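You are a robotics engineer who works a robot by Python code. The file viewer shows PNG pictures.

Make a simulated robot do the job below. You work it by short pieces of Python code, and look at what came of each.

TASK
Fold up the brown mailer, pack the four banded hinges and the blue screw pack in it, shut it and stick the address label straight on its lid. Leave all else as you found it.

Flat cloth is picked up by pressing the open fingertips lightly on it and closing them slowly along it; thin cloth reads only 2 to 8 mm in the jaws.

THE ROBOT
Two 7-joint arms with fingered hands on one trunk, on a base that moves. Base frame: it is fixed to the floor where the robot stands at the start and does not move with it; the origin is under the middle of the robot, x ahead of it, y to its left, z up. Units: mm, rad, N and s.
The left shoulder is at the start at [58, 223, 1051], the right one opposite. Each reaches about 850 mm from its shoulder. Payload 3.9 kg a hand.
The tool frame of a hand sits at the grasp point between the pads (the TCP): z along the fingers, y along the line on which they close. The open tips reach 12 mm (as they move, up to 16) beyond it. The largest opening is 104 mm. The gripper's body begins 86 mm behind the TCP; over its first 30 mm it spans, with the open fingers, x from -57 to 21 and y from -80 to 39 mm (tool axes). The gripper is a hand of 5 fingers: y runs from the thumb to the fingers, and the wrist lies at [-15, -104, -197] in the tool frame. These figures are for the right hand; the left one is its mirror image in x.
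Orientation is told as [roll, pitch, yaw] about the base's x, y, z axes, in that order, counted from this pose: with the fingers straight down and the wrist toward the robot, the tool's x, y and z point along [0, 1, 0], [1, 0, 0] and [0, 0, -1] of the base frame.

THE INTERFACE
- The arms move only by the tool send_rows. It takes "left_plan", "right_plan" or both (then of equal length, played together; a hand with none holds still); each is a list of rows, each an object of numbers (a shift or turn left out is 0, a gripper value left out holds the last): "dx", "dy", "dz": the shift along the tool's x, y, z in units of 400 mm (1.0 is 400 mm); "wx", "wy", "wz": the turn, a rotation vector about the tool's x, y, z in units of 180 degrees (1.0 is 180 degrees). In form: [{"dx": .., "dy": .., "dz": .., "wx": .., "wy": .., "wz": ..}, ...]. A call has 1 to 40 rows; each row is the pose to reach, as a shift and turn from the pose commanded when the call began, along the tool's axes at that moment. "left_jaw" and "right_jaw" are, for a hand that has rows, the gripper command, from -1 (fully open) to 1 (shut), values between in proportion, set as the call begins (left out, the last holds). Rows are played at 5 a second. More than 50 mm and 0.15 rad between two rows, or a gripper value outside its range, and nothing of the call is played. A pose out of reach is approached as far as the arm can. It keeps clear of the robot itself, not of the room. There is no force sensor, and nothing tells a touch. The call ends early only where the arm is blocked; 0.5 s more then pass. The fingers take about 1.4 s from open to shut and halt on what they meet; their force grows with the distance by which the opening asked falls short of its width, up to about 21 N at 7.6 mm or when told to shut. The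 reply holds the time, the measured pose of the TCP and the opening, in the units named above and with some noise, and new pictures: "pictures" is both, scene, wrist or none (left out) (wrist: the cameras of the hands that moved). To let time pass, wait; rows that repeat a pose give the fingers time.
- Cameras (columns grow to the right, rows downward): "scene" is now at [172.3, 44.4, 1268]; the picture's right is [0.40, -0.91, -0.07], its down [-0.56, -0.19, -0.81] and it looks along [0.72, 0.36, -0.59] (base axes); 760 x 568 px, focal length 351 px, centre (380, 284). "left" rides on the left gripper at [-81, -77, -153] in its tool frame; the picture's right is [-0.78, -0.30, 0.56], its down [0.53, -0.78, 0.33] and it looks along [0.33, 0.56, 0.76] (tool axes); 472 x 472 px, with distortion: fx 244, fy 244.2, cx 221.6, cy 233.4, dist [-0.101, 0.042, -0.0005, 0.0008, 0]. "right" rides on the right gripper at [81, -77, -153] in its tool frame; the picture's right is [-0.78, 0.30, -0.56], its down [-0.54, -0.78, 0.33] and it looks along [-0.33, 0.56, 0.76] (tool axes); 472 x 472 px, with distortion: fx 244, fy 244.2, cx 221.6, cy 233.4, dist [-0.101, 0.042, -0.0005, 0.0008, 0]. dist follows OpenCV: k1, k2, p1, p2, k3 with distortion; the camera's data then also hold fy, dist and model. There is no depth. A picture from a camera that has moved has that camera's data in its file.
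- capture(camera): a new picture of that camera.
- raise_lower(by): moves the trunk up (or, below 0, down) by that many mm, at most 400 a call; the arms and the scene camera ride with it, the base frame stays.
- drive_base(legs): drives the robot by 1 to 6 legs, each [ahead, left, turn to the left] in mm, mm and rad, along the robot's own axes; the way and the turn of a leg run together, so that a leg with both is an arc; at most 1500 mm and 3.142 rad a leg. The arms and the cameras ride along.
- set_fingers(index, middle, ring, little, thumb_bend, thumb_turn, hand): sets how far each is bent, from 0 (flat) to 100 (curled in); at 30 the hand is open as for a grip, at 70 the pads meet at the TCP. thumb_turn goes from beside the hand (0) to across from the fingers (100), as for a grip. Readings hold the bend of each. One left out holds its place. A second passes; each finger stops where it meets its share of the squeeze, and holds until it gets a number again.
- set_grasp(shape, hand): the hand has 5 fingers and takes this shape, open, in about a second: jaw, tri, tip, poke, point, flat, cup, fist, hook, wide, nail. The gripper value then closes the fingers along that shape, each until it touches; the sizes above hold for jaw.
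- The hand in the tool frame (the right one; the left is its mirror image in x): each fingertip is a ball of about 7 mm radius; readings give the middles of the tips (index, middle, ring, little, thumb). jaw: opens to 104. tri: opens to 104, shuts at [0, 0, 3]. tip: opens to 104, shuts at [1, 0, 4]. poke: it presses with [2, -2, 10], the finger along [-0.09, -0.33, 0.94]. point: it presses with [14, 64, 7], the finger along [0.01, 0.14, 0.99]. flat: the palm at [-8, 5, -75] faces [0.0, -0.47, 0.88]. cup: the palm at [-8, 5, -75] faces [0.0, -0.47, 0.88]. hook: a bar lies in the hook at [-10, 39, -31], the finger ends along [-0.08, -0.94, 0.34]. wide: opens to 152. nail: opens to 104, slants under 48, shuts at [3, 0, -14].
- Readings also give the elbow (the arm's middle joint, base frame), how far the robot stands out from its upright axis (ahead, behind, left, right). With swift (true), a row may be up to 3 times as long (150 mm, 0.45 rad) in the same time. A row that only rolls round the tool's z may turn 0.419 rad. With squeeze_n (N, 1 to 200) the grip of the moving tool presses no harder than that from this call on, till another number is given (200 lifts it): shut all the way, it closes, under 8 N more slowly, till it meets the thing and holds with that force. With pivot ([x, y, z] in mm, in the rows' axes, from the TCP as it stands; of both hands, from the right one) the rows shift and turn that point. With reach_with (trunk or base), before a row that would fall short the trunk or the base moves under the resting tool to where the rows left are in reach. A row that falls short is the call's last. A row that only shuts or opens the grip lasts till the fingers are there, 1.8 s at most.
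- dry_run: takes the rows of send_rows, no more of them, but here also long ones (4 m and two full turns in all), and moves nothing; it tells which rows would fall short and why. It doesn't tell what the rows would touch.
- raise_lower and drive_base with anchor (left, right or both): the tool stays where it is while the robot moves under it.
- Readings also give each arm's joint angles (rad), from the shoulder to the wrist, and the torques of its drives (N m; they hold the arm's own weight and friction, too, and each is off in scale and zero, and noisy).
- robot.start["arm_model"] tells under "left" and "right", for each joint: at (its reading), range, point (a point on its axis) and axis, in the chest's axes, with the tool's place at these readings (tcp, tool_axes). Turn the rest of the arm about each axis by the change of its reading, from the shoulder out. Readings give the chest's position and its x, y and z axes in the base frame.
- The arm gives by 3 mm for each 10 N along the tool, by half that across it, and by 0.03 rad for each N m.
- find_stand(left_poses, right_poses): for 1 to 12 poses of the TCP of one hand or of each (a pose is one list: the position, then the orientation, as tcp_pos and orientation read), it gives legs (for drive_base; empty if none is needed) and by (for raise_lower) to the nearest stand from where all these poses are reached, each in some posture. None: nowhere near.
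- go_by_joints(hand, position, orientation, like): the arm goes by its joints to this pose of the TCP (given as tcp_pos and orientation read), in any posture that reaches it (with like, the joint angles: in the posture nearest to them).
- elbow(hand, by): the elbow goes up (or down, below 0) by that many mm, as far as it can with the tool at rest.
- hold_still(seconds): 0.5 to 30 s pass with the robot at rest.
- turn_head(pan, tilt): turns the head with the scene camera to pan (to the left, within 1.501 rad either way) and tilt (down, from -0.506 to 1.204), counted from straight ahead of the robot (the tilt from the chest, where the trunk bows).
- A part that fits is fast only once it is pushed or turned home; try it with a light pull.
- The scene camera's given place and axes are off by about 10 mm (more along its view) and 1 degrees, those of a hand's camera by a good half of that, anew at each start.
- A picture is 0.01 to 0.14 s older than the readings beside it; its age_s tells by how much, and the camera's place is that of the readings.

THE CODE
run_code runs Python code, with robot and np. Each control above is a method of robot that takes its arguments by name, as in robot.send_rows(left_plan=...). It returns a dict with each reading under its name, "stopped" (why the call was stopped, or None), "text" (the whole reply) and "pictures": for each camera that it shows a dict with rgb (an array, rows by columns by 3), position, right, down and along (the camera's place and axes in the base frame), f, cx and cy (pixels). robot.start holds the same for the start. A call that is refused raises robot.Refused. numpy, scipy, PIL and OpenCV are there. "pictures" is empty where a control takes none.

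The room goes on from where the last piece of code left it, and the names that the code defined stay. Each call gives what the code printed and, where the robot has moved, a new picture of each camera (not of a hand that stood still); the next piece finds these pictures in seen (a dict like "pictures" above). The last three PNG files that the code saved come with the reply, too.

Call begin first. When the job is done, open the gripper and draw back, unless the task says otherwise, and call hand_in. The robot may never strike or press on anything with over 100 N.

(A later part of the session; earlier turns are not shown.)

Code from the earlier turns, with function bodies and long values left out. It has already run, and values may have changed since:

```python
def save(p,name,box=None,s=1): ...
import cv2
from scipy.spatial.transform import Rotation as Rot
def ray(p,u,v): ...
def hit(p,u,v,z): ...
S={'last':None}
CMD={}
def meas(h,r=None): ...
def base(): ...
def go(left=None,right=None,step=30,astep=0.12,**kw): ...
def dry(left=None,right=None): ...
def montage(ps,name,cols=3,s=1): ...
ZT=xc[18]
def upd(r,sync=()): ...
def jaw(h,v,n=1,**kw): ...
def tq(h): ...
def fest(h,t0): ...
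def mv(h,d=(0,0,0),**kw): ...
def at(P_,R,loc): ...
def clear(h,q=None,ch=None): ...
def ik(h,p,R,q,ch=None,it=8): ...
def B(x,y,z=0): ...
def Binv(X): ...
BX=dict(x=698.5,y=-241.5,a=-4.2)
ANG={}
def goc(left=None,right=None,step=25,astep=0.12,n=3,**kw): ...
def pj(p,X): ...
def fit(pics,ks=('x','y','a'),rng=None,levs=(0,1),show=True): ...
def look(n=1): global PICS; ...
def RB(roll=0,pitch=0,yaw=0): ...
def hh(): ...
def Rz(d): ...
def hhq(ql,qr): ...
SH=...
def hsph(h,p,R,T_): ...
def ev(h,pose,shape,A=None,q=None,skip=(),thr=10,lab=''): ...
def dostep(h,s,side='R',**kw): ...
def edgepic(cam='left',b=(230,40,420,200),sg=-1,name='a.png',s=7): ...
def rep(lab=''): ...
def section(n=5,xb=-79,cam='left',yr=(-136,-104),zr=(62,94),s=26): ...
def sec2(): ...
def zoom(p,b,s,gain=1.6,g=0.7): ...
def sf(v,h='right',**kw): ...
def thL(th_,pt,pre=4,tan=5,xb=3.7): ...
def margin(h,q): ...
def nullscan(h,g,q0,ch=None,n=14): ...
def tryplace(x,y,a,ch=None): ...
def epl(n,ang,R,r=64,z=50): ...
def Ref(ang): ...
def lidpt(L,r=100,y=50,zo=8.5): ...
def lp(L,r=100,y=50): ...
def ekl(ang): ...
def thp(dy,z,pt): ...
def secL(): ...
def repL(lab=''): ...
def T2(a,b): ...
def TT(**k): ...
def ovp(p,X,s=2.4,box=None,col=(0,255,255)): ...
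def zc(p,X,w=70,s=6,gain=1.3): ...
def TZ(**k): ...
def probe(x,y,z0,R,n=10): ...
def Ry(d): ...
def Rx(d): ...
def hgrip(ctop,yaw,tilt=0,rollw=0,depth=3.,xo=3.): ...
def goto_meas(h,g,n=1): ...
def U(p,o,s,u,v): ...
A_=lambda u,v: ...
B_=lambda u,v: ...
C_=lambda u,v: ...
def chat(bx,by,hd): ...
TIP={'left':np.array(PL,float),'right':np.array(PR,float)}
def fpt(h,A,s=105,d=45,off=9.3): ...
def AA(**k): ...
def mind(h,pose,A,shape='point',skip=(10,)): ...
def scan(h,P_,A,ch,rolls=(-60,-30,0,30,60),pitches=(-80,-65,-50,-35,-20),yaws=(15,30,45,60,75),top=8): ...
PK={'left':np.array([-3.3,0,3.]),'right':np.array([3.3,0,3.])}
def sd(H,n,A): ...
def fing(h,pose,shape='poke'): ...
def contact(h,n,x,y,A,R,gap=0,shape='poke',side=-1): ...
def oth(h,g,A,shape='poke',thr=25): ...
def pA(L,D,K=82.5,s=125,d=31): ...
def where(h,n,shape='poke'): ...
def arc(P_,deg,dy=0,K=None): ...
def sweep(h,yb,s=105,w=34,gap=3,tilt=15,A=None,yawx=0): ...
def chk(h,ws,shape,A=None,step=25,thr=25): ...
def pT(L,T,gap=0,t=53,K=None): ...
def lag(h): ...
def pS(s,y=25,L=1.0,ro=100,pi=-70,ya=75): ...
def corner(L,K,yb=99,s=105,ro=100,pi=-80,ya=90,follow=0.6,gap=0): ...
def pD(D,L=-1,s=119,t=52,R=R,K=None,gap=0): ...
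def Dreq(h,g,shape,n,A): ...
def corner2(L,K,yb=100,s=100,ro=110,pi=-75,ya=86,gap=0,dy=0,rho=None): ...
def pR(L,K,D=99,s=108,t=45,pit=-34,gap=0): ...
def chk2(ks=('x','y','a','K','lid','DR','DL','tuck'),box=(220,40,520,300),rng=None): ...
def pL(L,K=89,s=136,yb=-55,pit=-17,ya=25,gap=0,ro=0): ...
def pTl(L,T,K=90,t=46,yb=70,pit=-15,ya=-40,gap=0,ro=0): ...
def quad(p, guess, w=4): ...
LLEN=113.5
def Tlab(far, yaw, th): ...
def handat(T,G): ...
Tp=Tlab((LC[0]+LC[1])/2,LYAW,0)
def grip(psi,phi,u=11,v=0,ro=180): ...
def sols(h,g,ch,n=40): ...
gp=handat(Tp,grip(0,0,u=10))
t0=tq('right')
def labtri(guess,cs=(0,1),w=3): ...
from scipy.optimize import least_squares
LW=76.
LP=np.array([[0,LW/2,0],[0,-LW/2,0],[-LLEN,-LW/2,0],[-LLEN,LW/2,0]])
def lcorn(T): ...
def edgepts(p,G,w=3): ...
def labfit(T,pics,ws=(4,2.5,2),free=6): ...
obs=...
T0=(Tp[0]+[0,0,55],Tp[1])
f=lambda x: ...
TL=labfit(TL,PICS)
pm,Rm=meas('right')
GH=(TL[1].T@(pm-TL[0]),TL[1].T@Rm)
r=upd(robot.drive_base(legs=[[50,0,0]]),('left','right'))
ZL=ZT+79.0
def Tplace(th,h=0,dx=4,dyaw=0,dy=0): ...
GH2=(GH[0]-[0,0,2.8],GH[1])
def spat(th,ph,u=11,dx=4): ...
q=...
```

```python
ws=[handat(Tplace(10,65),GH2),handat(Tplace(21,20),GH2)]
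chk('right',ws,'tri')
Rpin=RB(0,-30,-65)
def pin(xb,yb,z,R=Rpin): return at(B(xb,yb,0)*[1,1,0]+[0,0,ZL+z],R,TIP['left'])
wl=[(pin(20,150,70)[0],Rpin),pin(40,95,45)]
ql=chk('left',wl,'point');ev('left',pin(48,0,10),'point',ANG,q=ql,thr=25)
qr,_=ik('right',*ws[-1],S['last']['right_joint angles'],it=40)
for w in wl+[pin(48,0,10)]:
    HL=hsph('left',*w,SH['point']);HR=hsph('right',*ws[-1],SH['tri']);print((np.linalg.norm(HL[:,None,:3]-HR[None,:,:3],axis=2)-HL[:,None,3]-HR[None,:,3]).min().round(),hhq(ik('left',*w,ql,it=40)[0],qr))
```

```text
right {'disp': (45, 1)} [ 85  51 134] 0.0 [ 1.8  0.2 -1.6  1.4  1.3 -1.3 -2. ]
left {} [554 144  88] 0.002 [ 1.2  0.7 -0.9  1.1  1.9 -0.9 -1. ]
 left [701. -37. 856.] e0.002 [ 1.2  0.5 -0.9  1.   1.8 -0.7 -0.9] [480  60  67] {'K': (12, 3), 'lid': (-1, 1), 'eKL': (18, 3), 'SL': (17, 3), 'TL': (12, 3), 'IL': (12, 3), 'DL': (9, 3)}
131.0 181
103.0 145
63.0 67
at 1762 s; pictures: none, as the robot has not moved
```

```python
upd(robot.set_grasp(shape='poke',hand='left'),());print(S['last']['left_fingertips'],PK['left'])
Rpin=RB(0,-28,-65)
def pin(xb,yb,z,R=Rpin): return at(B(xb,yb,0)*[1,1,0]+[0,0,ZL+z],R,PK['left'])
wl=[pin(-20,170,70),pin(20,110,35)]
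ql=chk('left',wl,'poke');ev('left',pin(48,0,10),'poke',ANG,q=ql,thr=25)
for w in wl+[pin(48,0,10)]:
    HL=hsph('left',*w,SH['poke']);HR=hsph('right',*ws[-1],SH['tri']);print((np.linalg.norm(HL[:,None,:3]-HR[None,:,:3],axis=2)-HL[:,None,3]-HR[None,:,3]).min().round(),hhq(ik('left',*w,ql,it=40)[0],qr))
goc(right=ws,step=15,astep=0.08,n=6);goc(left=wl,step=20,n=6);print(hh(),clear('right'),clear('left'))
look(3);fit(PICS,('x','y','a'));print(Tplace(21,20)[0].round(1));TL=labfit(Tplace(21,20),PICS,ws=(6,4,2.5,2));_=labfit(TL,PICS[:2])
save(ovp(PICS[0],lcorn(TL),5,(280,150,480,310)),'a.png');montage([ovp(p,lcorn(TL),2) for p in PICS[1:]],'b.png',2)
```

```text
[[-0.7, 5.6, 4.9], [8.7, -3.6, -41.8], [25.3, -7.7, -50.2], [37.0, -8.3, -56.1], [-11.6, 0.4, -39.2]] [-3.3  0.   3. ]
left {} [512 136 104] 0.0 [ 1.2  0.6 -0.9  1.2  1.8 -0.9 -0.8]
 left [719. -87. 890.] e0.000 [ 1.3  0.3 -1.   0.9  1.7 -0.8 -0.8] [429  93  98] {'lid': (2, 10)}
119.0 143
96.0 111
32.0 16
110 [ 84  57 135] [509 138 104]
{'x': 668.9, 'y': -94.8, 'a': 5.9} 476.3
[729.3 -88.5 897.4]
n [1, 58, 58] med 0.47 far [732.3 -89.5 890.4] rpy [ 1.7 22.4  5.6]
n [1, 60] med 0.08 far [726.8 -86.6 893. ] rpy [ 1.3 23.   4.7]
at 1773 s; pictures: scene, right, left, a.png, b.png
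```

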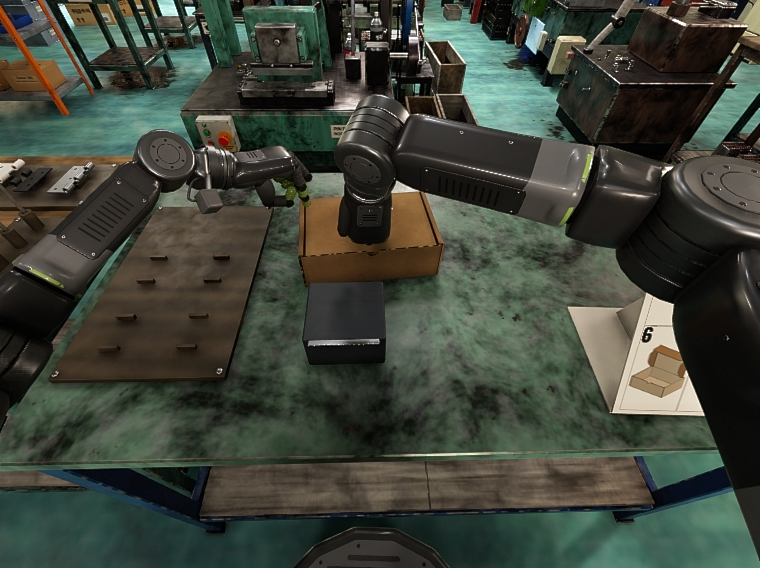

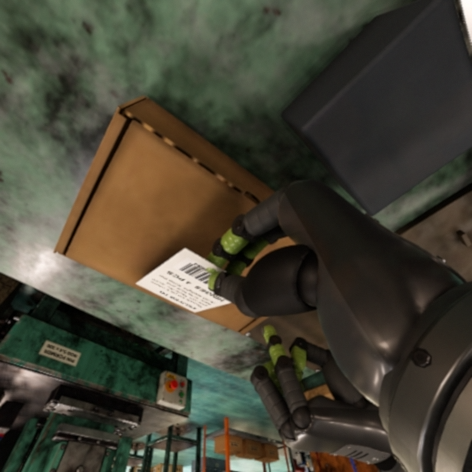

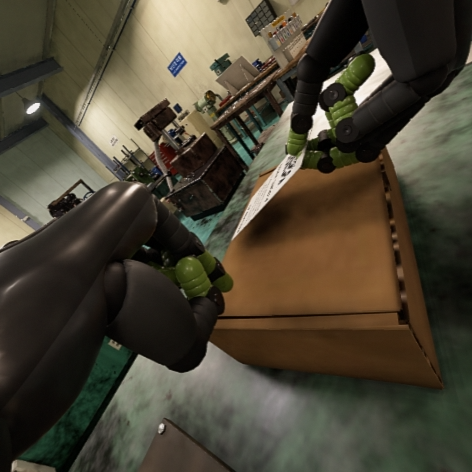

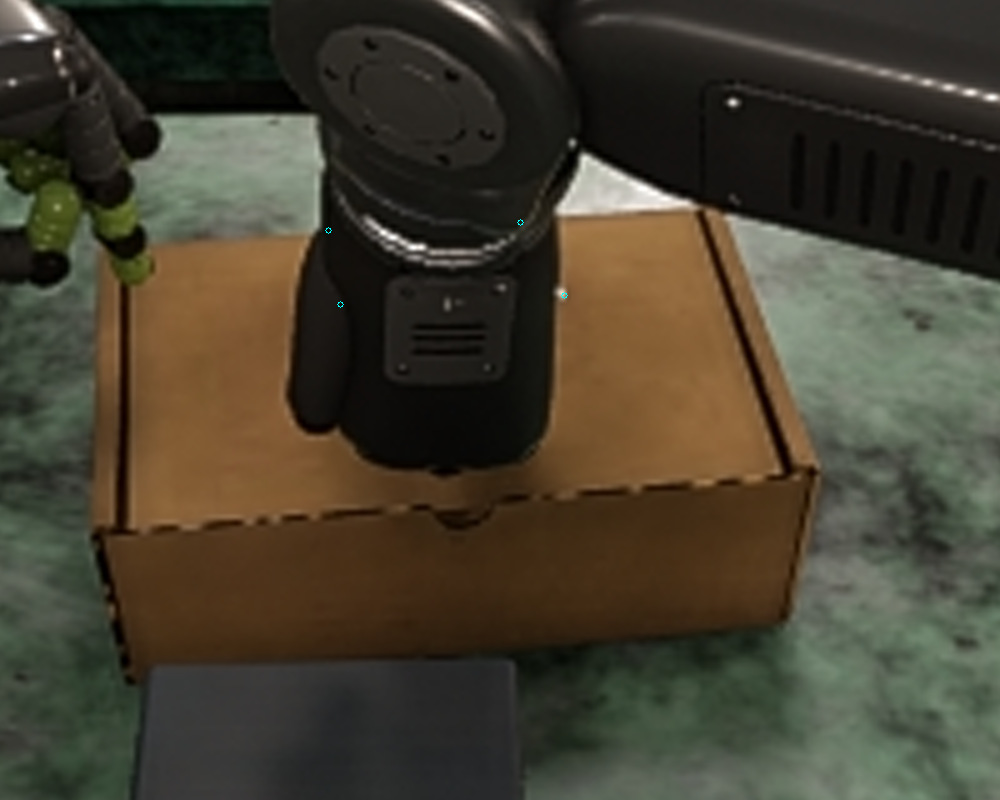

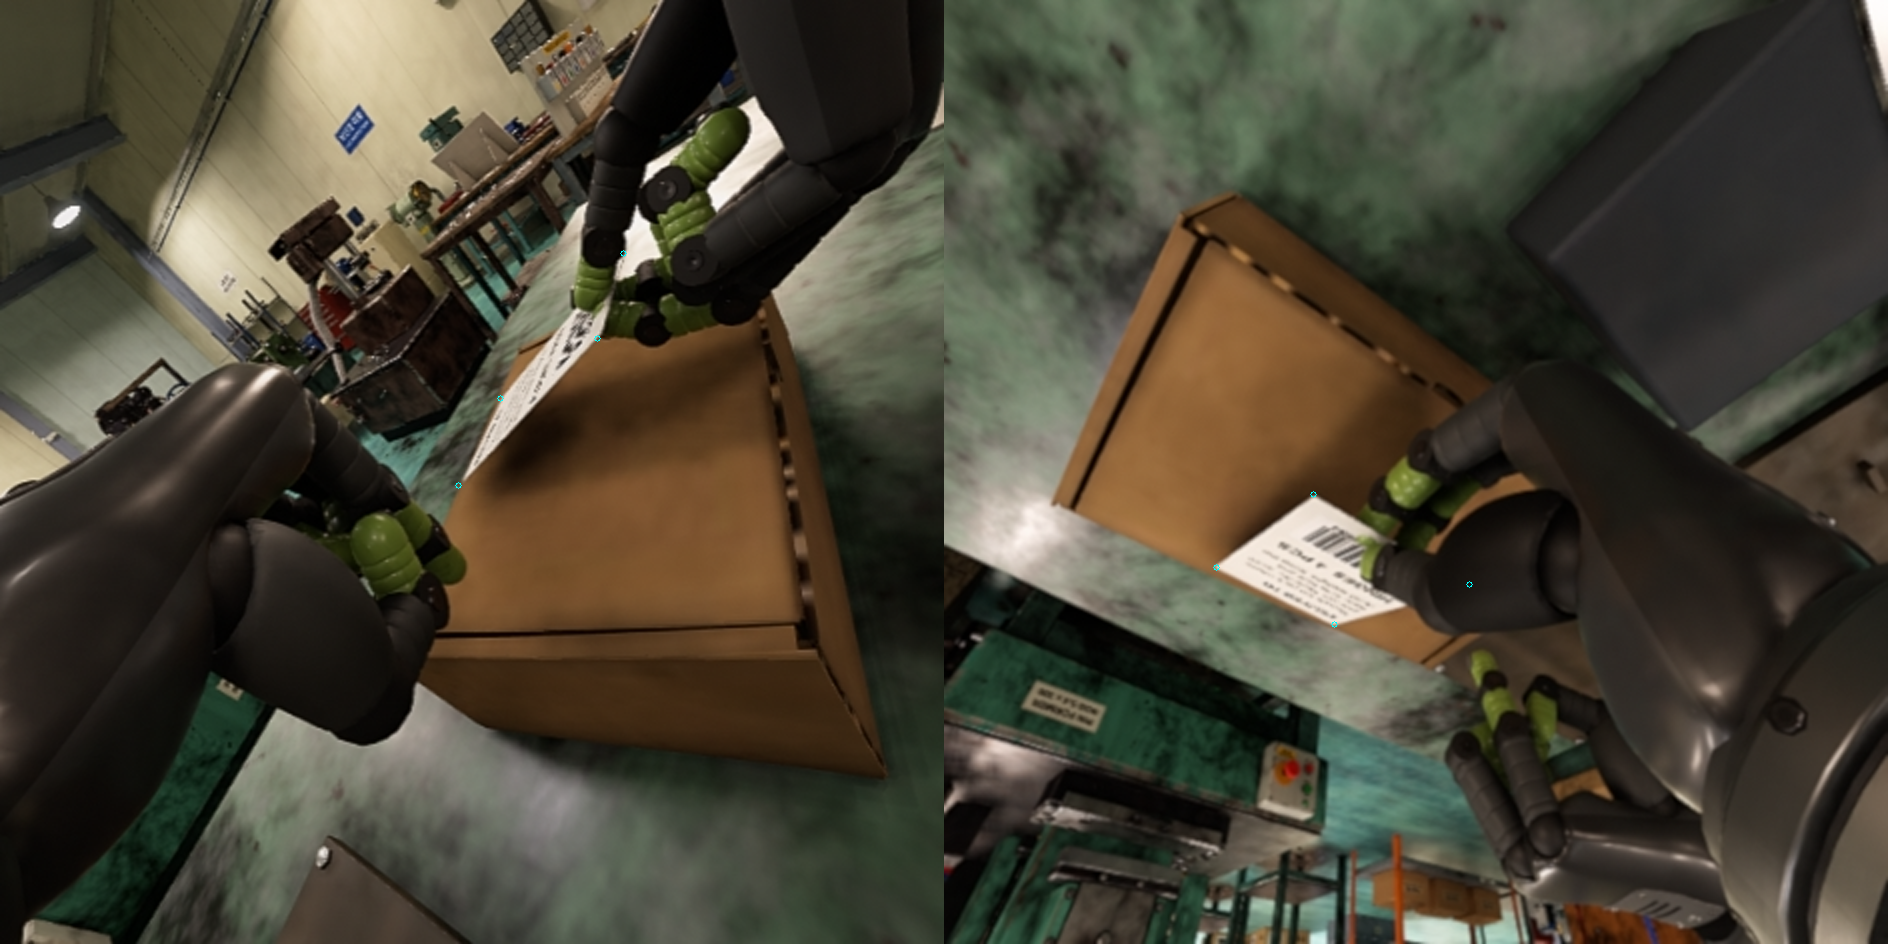

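```python
jaw('left',1,3);print(S['last']['left_fingertips'])
pm,Rm=meas('right')
def onplane(p,u,v,xt):
    o,d=ray(p,u,v);ol=Rm.T@(o-pm);dl=Rm.T@d;return ol+dl*(xt-ol[0])/dl[0]
for nm,u,v,xt in (('tip',612,332,-9),('dip',655,344,-9),('dipc',652,327,-16),('pip',740,323,-9),('pipc',733,305,-17),('ringpip',697,305,-27),('litpip',690,290,-40),('thumbtip',588,295,0)):
    l=onplane(PICS[1],u/2,v/2,xt);print(nm,l.round(1),(pm+Rm@l)[2]-ZL)
BX0=dict(BX)
for c in range(3):
    BX.update(BX0);fit([PICS[c]],('x','y','a'))
BX.update(BX0)
for c in (1,2): _=labfit(TL,[PICS[c]])
```

```text
[[-1.8, 0.4, 3.2], [8.9, -4.3, -46.8], [24.7, -7.7, -56.4], [37.0, -7.8, -61.3], [-6.1, -2.9, -41.0]]
tip [-9.  11.5  8.4] 43.46216253270643
dip [-9.  28.2  2.5] 31.191172768749084
dipc [-16.   20.8  -6. ] 41.97427968072736
pip [ -9.   46.3 -22.6] 26.23408928699257
pipc [-17.   36.7 -29.1] 38.156594016476674
ringpip [-27.   24.4 -26.1] 48.33052220234879
litpip [-40.   15.8 -33.6] 60.10896853094687
thumbtip [ 0.  -4.5  5.1] 58.72722525255267
{'x': 668.5, 'y': -93.9, 'a': 6.0} 124.1
{'x': 668.1, 'y': -94.0, 'a': 5.7} 193.1
{'x': 670.7, 'y': -95.5, 'a': 5.3} 177.1
n [59] med 0.09 far [725.4 -85.  893.9] rpy [ 1.2 23.2  4.2]
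n [57] med 0.05 far [729.  -92.1 894.1] rpy [ 1.4 22.9  5. ]
at 1773 s; pictures: scene
```

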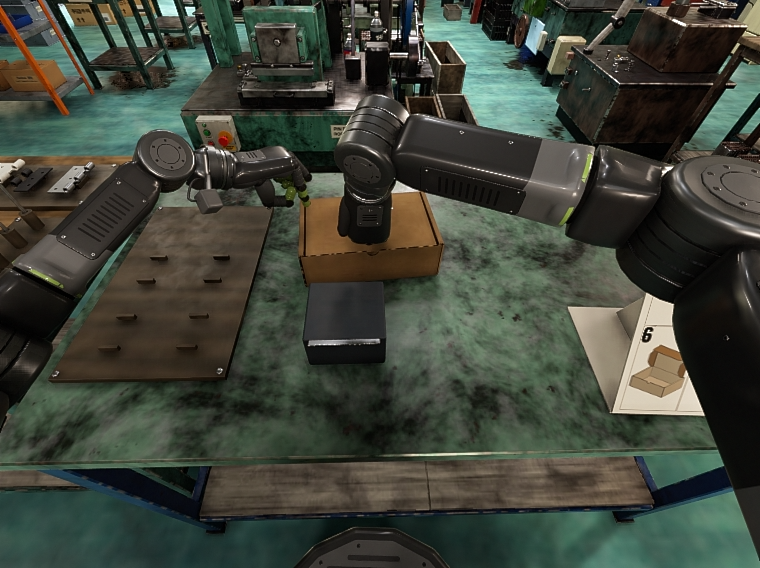

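```python
Tnow=(np.array([728.,-88.5,893.5]),Rot.from_euler('xyz',[1.3,23,5.0],degrees=True).as_matrix())
pc_,Rc_=CMD['right'];G3=(Tnow[1].T@(pc_-Tnow[0]),Tnow[1].T@Rc_)
go(right=handat(Tplace(23,8,dx=4),G3),step=5,astep=0.03)
t0=tq('right')
go(right=handat(Tplace(23,3,dx=4),G3),step=3,astep=0.03)
look(3);TL=labfit(Tplace(23,3),PICS[1:],ws=(6,4,2.5,2))
for c in (1,2): _=labfit(TL,[PICS[c]])
montage([zc(PICS[1],B(10,0,85),95,4.5,1.1),zc(PICS[2],B(10,0,85),95,4.5,1.1)],'b.png',2);print(fest('right',t0).round(1),lag('right'),S['last']['right_fingertips'])
```

```text
n [58, 58] med 0.74 far [733.6 -86.8 879.6] rpy [-0.1 21.4  8.1]
n [58] med 0.04 far [727.9 -86.6 881.8] rpy [-0.8 22.3  5.9]
n [58] med 0.05 far [731.3 -90.6 883.4] rpy [-0.4 21.9  6.7]
origin (np.int64(188), np.int64(113)) scale 4.5
origin (np.int64(100), np.int64(179)) scale 4.5
[-0.  -0.5 -0.5] [-1.   0.3 -0.4] [[9.0, 4.7, 3.3], [-9.0, 6.0, 3.8], [-25.2, -4.2, -65.1], [-36.8, -5.0, -70.0], [0.3, -4.7, 1.3]]
at 1775 s; pictures: scene, right, b.png
```

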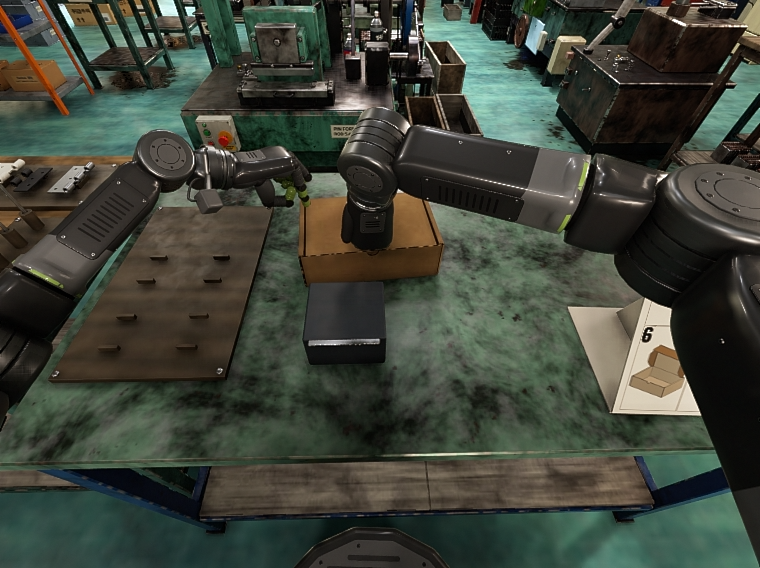

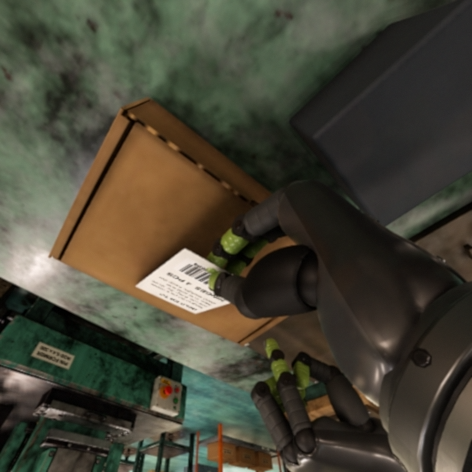

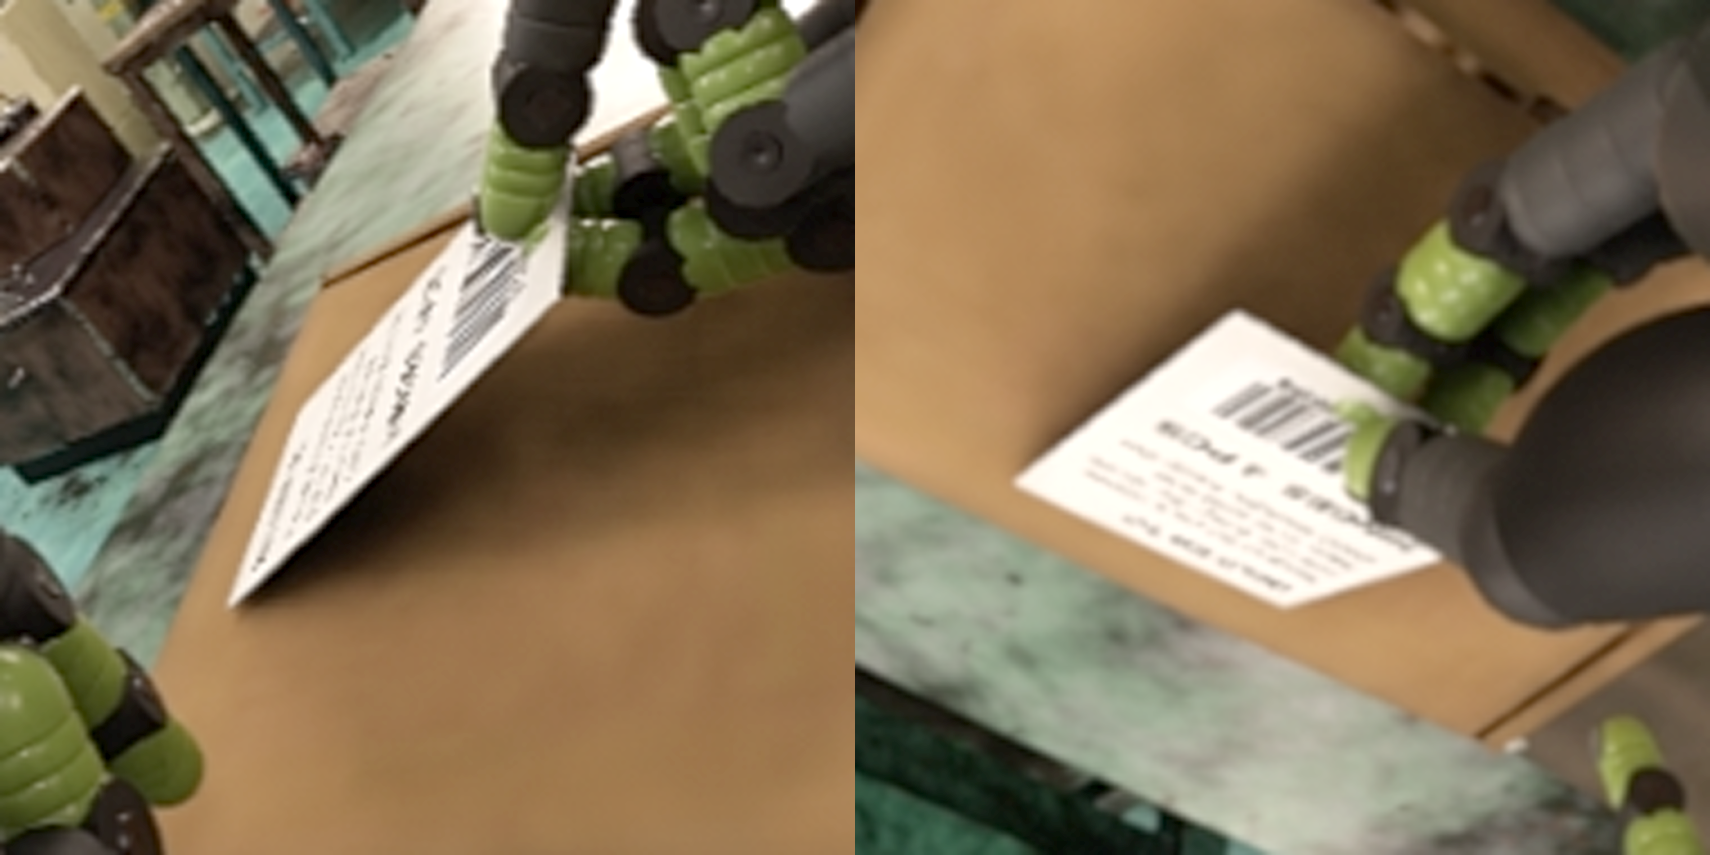

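```python
go(right=handat(Tplace(23,0,dx=4,dyaw=-0.5),G3),step=2,astep=0.03)
look(3)
def farrel(T):
    out=[]
    for c in (1,2):
        BX.update(BX0);fit([PICS[c]],('x','y','a'),show=False);Tc=labfit(T,[PICS[c]],ws=(5,3,2));u=pj(PICS[c],lcorn(Tc)[:2]);X=np.array([Binv(hit(PICS[c],*a,ZL)) for a in u])
        print(' cam',c,'box a',round(BX['a'],1),'far edge',X[:,:2].round(1).tolist(),'skew',np.degrees(np.arctan2(X[1,0]-X[0,0],X[0,1]-X[1,1])).round(1),'yaw rel',(Rot.from_matrix(Tc[1]).as_euler('xyz',degrees=True)[2]-BX['a']).round(1))
    BX.update(BX0);return Tc
_=farrel(Tplace(22,2,dx=5))
montage([zc(PICS[1],B(10,0,85),95,4.5,1.1),zc(PICS[2],B(10,0,85),95,4.5,1.1)],'b.png',2);print(fest('right',t0).round(1),lag('right'),S['last']['right_fingertips'])
```

```text
n [57] med 0.07 far [732.  -88.7 879.8] rpy [-0.3 20.1  6.6]
 cam 1 box a 5.7 far edge [[66.4, 34.4], [68.3, -43.5]] skew 1.4 yaw rel 1.0
n [58] med 0.06 far [733.2 -91.6 883.2] rpy [-0.1 20.1  6.4]
 cam 2 box a 5.1 far edge [[66.6, 41.0], [68.7, -37.5]] skew 1.5 yaw rel 1.4
origin (np.int64(188), np.int64(113)) scale 4.5
origin (np.int64(101), np.int64(181)) scale 4.5
[-0.5 -0.3  0.3] [ 0.5 -0.2 -1.3] [[9.0, 4.7, 3.3], [-9.0, 6.0, 3.8], [-25.2, -4.2, -65.1], [-36.8, -5.0, -70.0], [0.3, -4.7, 1.3]]
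at 1776 s; pictures: scene, right, b.png
```

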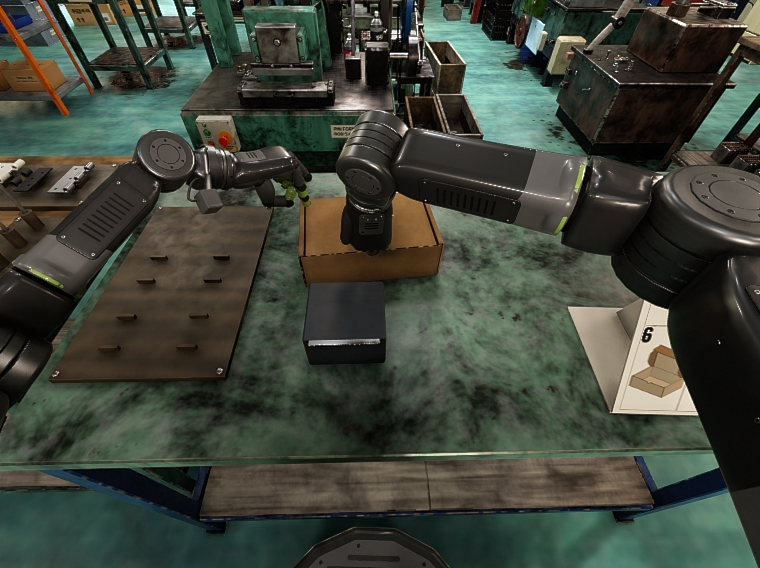

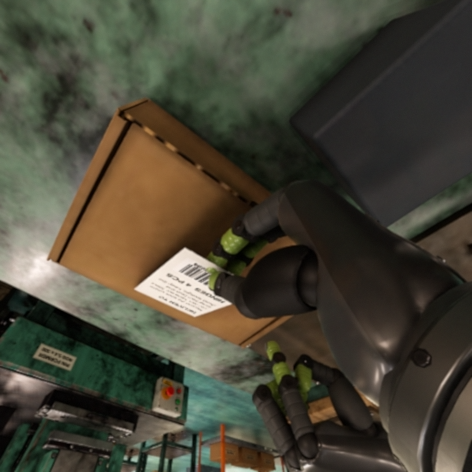

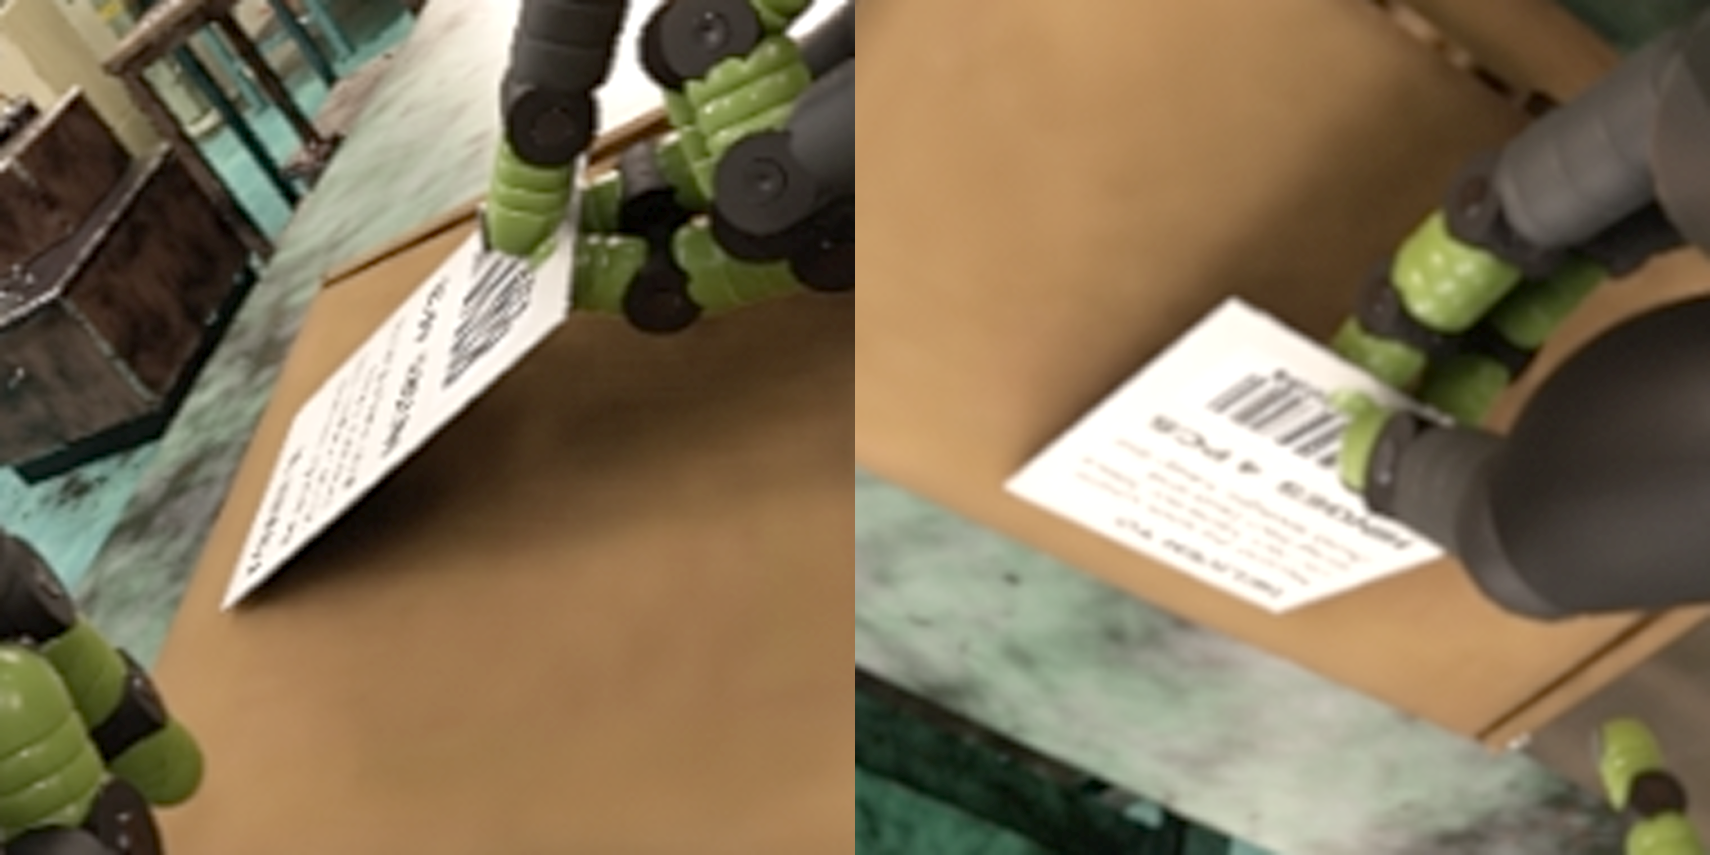

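```python
go(right=handat(Tplace(23,0.5,dx=1,dyaw=-1.8),G3),step=1.5,astep=0.01)
look(3);_=farrel(Tplace(20.5,2,dx=5))
print(S['last']['right_bend'])
montage([zc(PICS[1],B(10,0,85),95,4.5,1.1),zc(PICS[2],B(10,0,85),95,4.5,1.1)],'b.png',2);print(fest('right',t0).round(1),lag('right'),S['last']['right_fingertips'])
```

```text
n [57] med 0.03 far [728.3 -88.3 880.6] rpy [-0.4 20.2  5.2]
 cam 1 box a 5.7 far edge [[64.4, 34.3], [64.5, -44.3]] skew 0.1 yaw rel -0.5
n [58] med 0.06 far [729.3 -91.4 883.9] rpy [-0.4 20.   5.2]
 cam 2 box a 5.0 far edge [[64.5, 41.0], [65.5, -37.7]] skew 0.7 yaw rel 0.2
[70.0, 70.0, 100.0, 100.0, 70.0, 100.0]
origin (np.int64(188), np.int64(113)) scale 4.5
origin (np.int64(97), np.int64(182)) scale 4.5
[-0.1  0.2 -0.2] [ 1.3 -0.4 -1.4] [[9.0, 4.7, 3.3], [-9.0, 6.0, 3.8], [-25.2, -4.2, -65.1], [-36.8, -5.0, -70.0], [0.3, -4.7, 1.3]]
at 1776 s; pictures: scene, right, b.png
```

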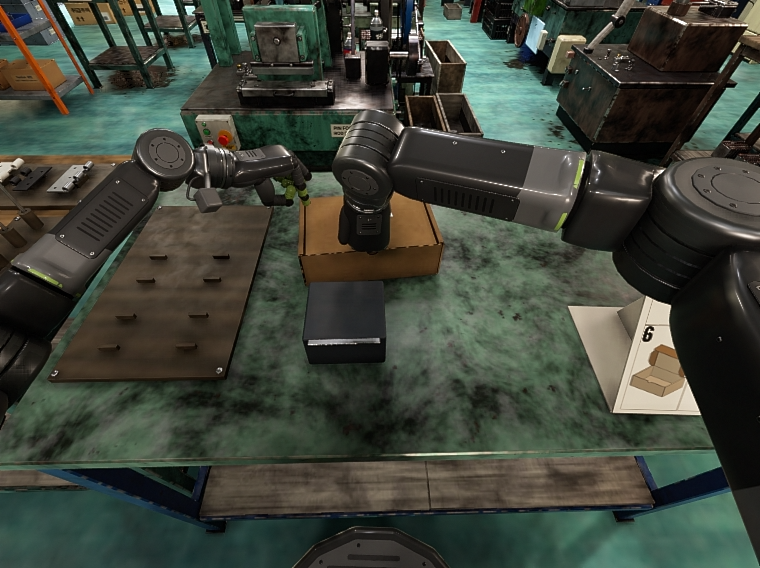

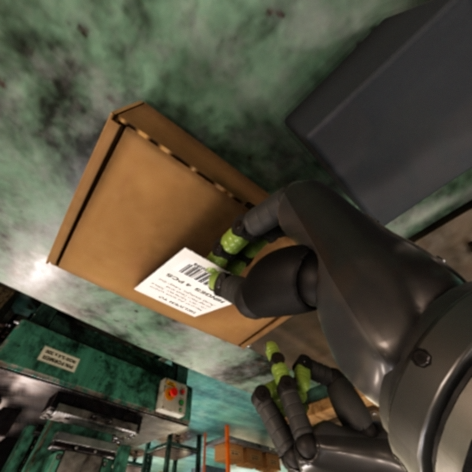

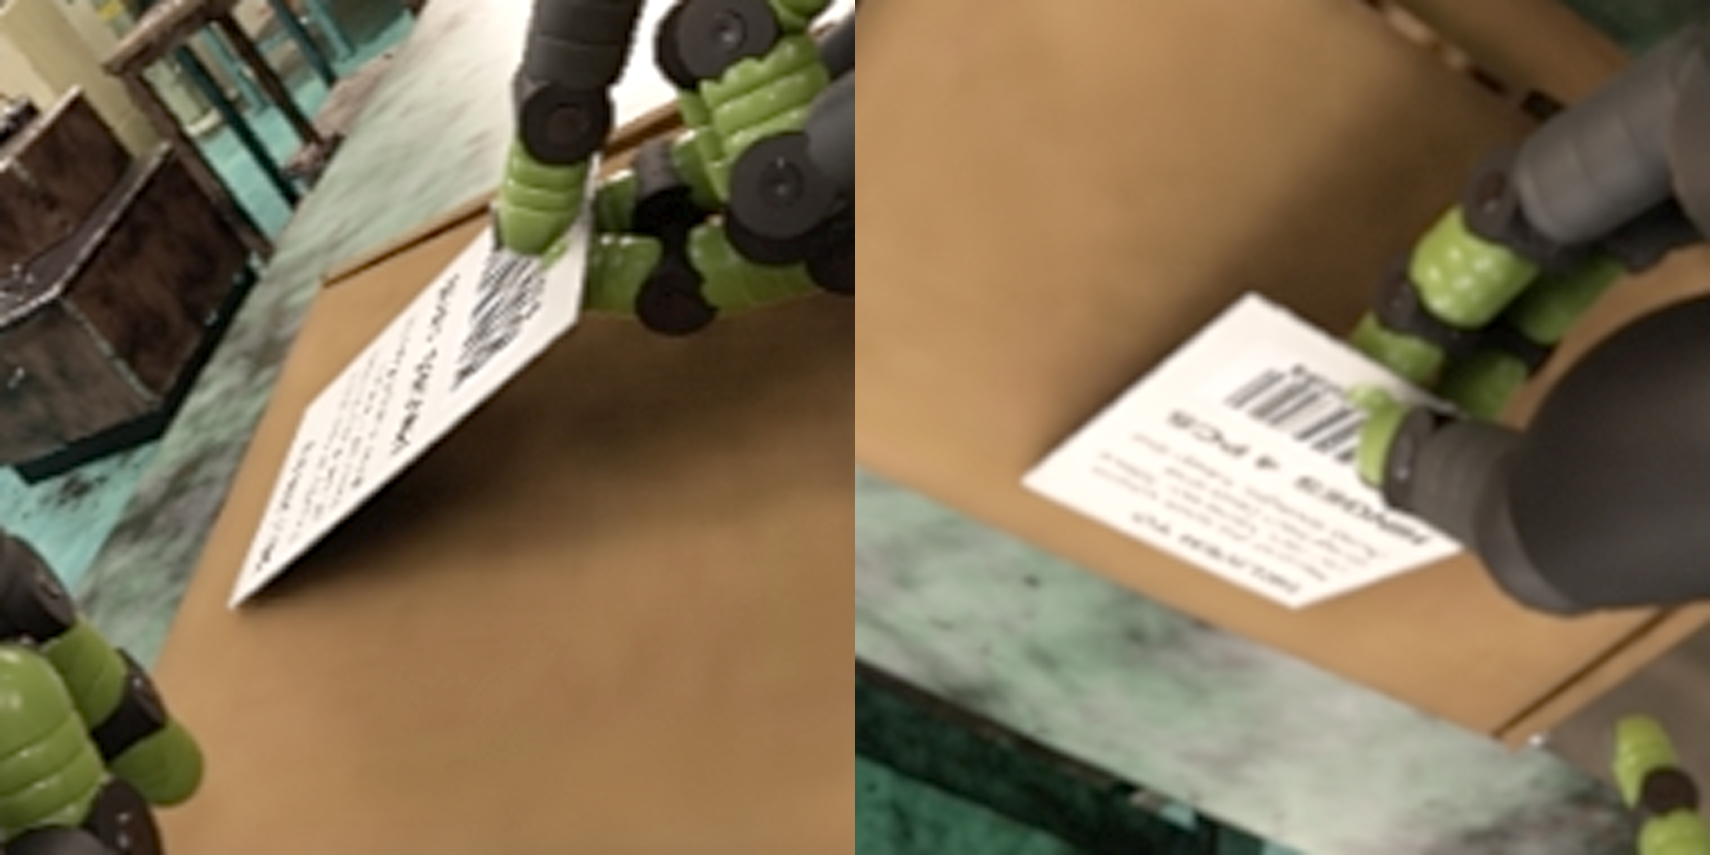

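```python
upd(robot.set_fingers(index=69,middle=69,thumb_bend=66,hand='right'),());print(S['last']['right_fingertips'],S['last']['right_bend'])
upd(robot.set_fingers(thumb_bend=57,hand='right'),());print(S['last']['right_fingertips'],S['last']['right_bend'])
look(3);TL=farrel(Tplace(20.5,2,dx=5))
montage([zc(PICS[1],B(10,0,85),95,4.5,1.1),zc(PICS[2],B(10,0,85),95,4.5,1.1)],'b.png',2)
```

```text
[[6.8, 8.2, 4.0], [-10.9, 8.6, 3.9], [-25.2, -4.2, -65.1], [-36.8, -5.0, -70.0], [-0.5, -13.4, 2.1]] [69.0, 69.0, 100.0, 100.0, 68.0, 100.0]
[[6.3, 8.2, 4.0], [-10.8, 9.5, 3.9], [-25.2, -4.2, -65.1], [-36.8, -5.0, -70.0], [-2.7, -25.2, 3.7]] [68.0, 69.0, 100.0, 100.0, 58.0, 100.0]
n [77] med 0.07 far [728.6 -89.8 880.1] rpy [-0.2 20.2  4. ]
 cam 1 box a 5.7 far edge [[64.9, 33.3], [62.9, -44.6]] skew -1.4 yaw rel -1.7
n [65] med 0.09 far [734.2 -90.5 879.4] rpy [-0.3 18.9  3.7]
 cam 2 box a 5.0 far edge [[65.2, 38.0], [64.1, -38.6]] skew -0.9 yaw rel -1.4
origin (np.int64(188), np.int64(113)) scale 4.5
origin (np.int64(97), np.int64(182)) scale 4.5
at 1779 s; pictures: scene, right, b.png
```

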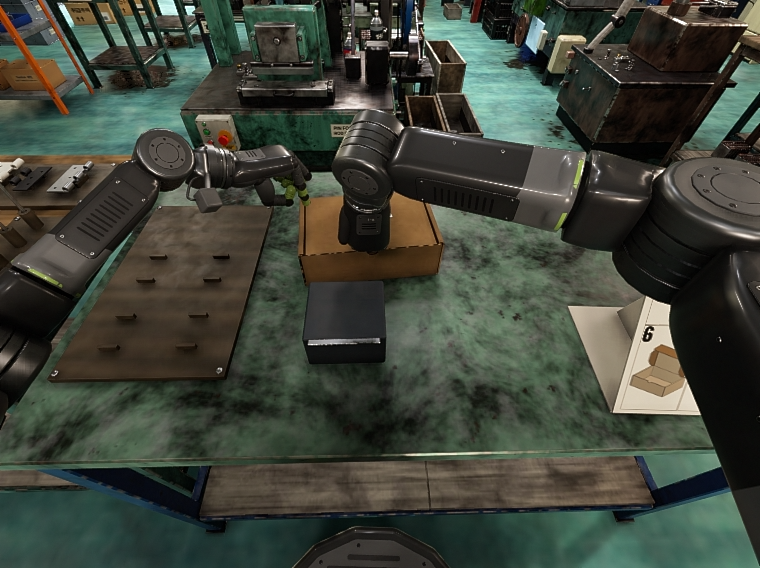

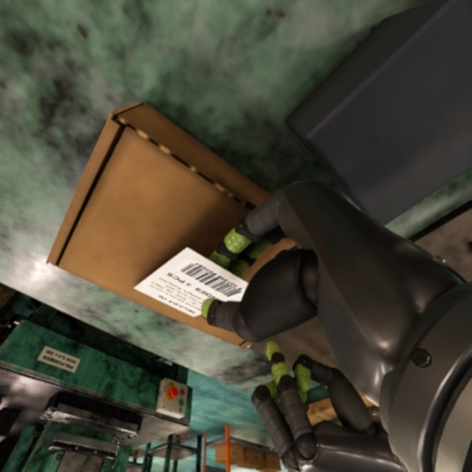

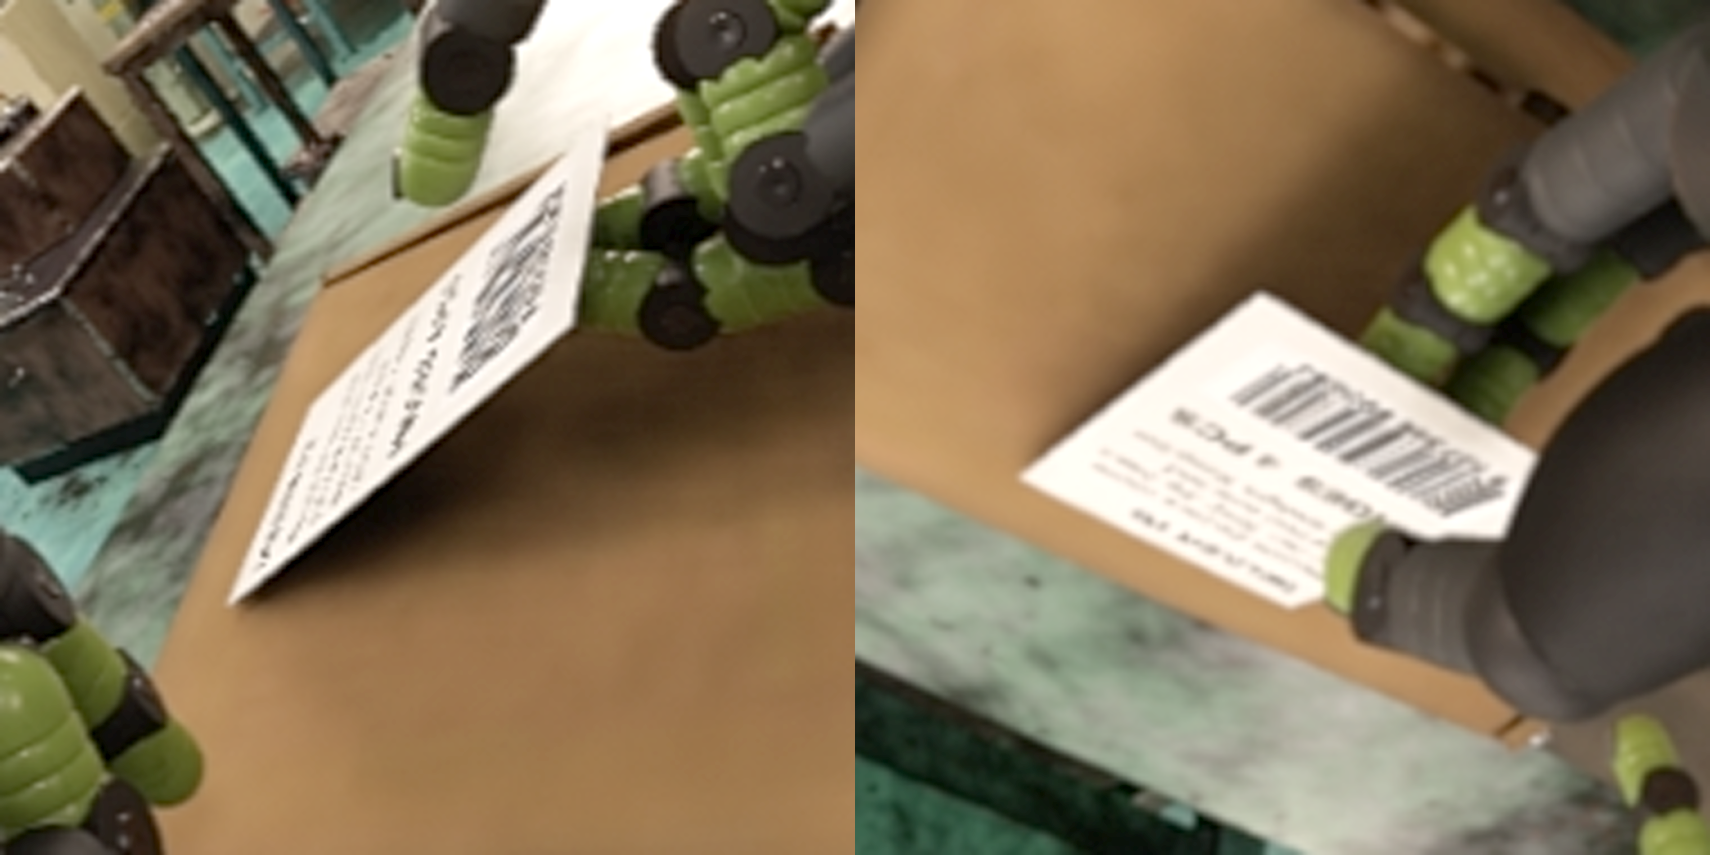

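```python
loc=np.array([-2.2,8.8,4.0]);pc_,Rc_=CMD['right'];pm,Rm=meas('right')
c0=Binv(pc_+Rc_@loc);cm=Binv(pm+Rm@loc);zl=ZL-ZT;print(c0.round(1),cm.round(1),np.degrees(np.arcsin(-Rc_[2,2])).round(1),zl)
far=np.array([63.5,zl]);d=far-cm[[0,2]];u0=np.sqrt(d@d-7.5**2);th0=np.degrees(np.arctan2(-d[1],d[0])+np.arctan2(7.5,u0));print(u0,th0)
p0=np.degrees(np.arcsin(-Rc_[2,2]));eyb=Rz(BX['a'])@[0,1.,0]
def sp(th,p,back=0,dy=-2.2):
    u=u0+7.5*np.radians((p-p0)+(th0-th))+back;t=np.radians(th)
    c=np.array([far[0]-u*np.cos(t)-7.5*np.sin(t),c0[1]+dy,zl+u*np.sin(t)-7.5*np.cos(t)])+(c0-cm)*[1,0,1]
    Rr=Rot.from_rotvec(eyb*np.radians(p-p0)).as_matrix()@Rc_
    h=c[2]-zl-(c0-cm)[2];pr=np.radians(p)
    return at(B(*c),Rr,loc),round(h,1),round(h-(15*np.cos(pr)-10*np.sin(pr))-9.5,1),round(h-(30*np.cos(pr)-33*np.sin(pr))-10,1)
seq=[(th0,p0),(th0-1,p0+6),(17,38),(15,45),(13.3,52)]
for a in seq: print(a,sp(*a)[1:],sp(*a)[0][0].round(1))
chk('right',[sp(*a)[0] for a in seq],'tri');dry(right=[sp(*a)[0] for a in seq]);
```

```text
[-40.3   2.3 112.1] [-39.    1.9 110.7] 26.7 79.0
107.00807720457034 21.187294954628946
(np.float64(21.187294954628946), np.float64(26.70309230231559)) (np.float64(31.7), np.float64(13.3), np.float64(9.7)) [ 629.3 -101.3  920.1]
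(np.float64(20.187294954628946), np.float64(32.70309230231559)) (np.float64(30.2), np.float64(13.5), np.float64(12.8)) [ 628.9 -101.3  918.6]
(17, 38) (np.float64(24.7), np.float64(9.5), np.float64(11.4)) [ 627.2 -101.5  912.9]
(15, 45) (np.float64(21.3), np.float64(8.2), np.float64(13.4)) [ 626.4 -101.6  909.2]
(13.3, 52) (np.float64(18.3), np.float64(7.5), np.float64(15.9)) [ 625.8 -101.7  905.7]
right {'F': (13, 1), 'lid': (9, 1), 'tuck': (12, 1)} [ 83  41 118] 0.0 [ 1.7 -0.  -1.6  0.8  1.6 -1.6 -2.4]
every row is in reach
right fingertips at the last pose, as now bent (base frame): [[530.0, 343.0, 897.0], [517.0, 355.0, 897.0], [485.0, 340.0, 961.0], [476.0, 347.0, 965.0], [543.0, 367.0, 919.0]]
at 1779 s; pictures: scene
```

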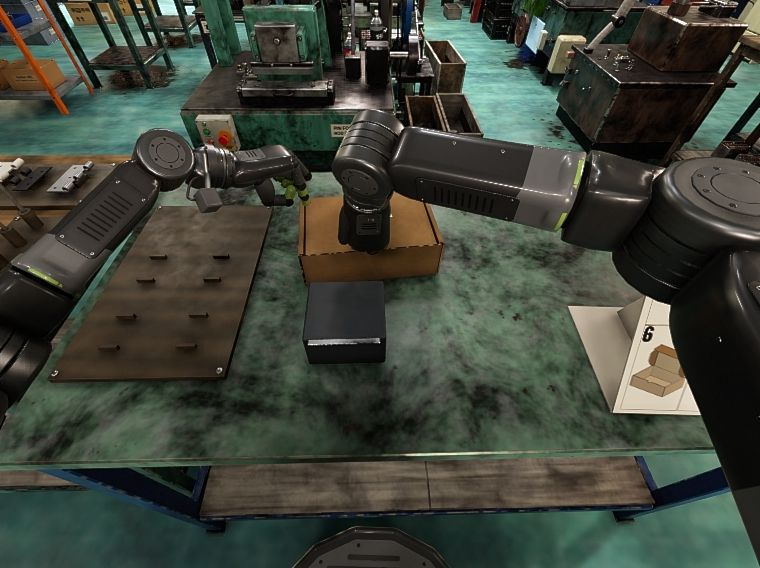

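```python
go(right=[sp(*a)[0] for a in seq[:3]],step=2,astep=0.03,check=False)
look(3);TL=farrel(Tplace(17,2,dx=5,dy=-2));print(lag('right'),Binv(meas('right')[0]+meas('right')[1]@loc).round(1))
montage([zc(PICS[1],B(10,0,85),95,4.5,1.1),zc(PICS[2],B(10,0,85),95,4.5,1.1)],'b.png',2)
```

```text
n [80] med 0.03 far [729.3 -90.4 879.9] rpy [-0.2 16.2  4.4]
 cam 1 box a 5.6 far edge [[65.2, 32.7], [63.9, -45.1]] skew -1.0 yaw rel -1.2
n [62] med 0.08 far [729.4 -91.3 882. ] rpy [ 0.  16.1  4.3]
 cam 2 box a 5.3 far edge [[64.4, 38.7], [62.9, -39.1]] skew -1.1 yaw rel -1.1
[ 1.3  0.6 -1. ] [-42.9   0.6 104.1]
origin (np.int64(188), np.int64(113)) scale 4.5
origin (np.int64(92), np.int64(201)) scale 4.5
at 1781 s; pictures: scene, right, b.png
```

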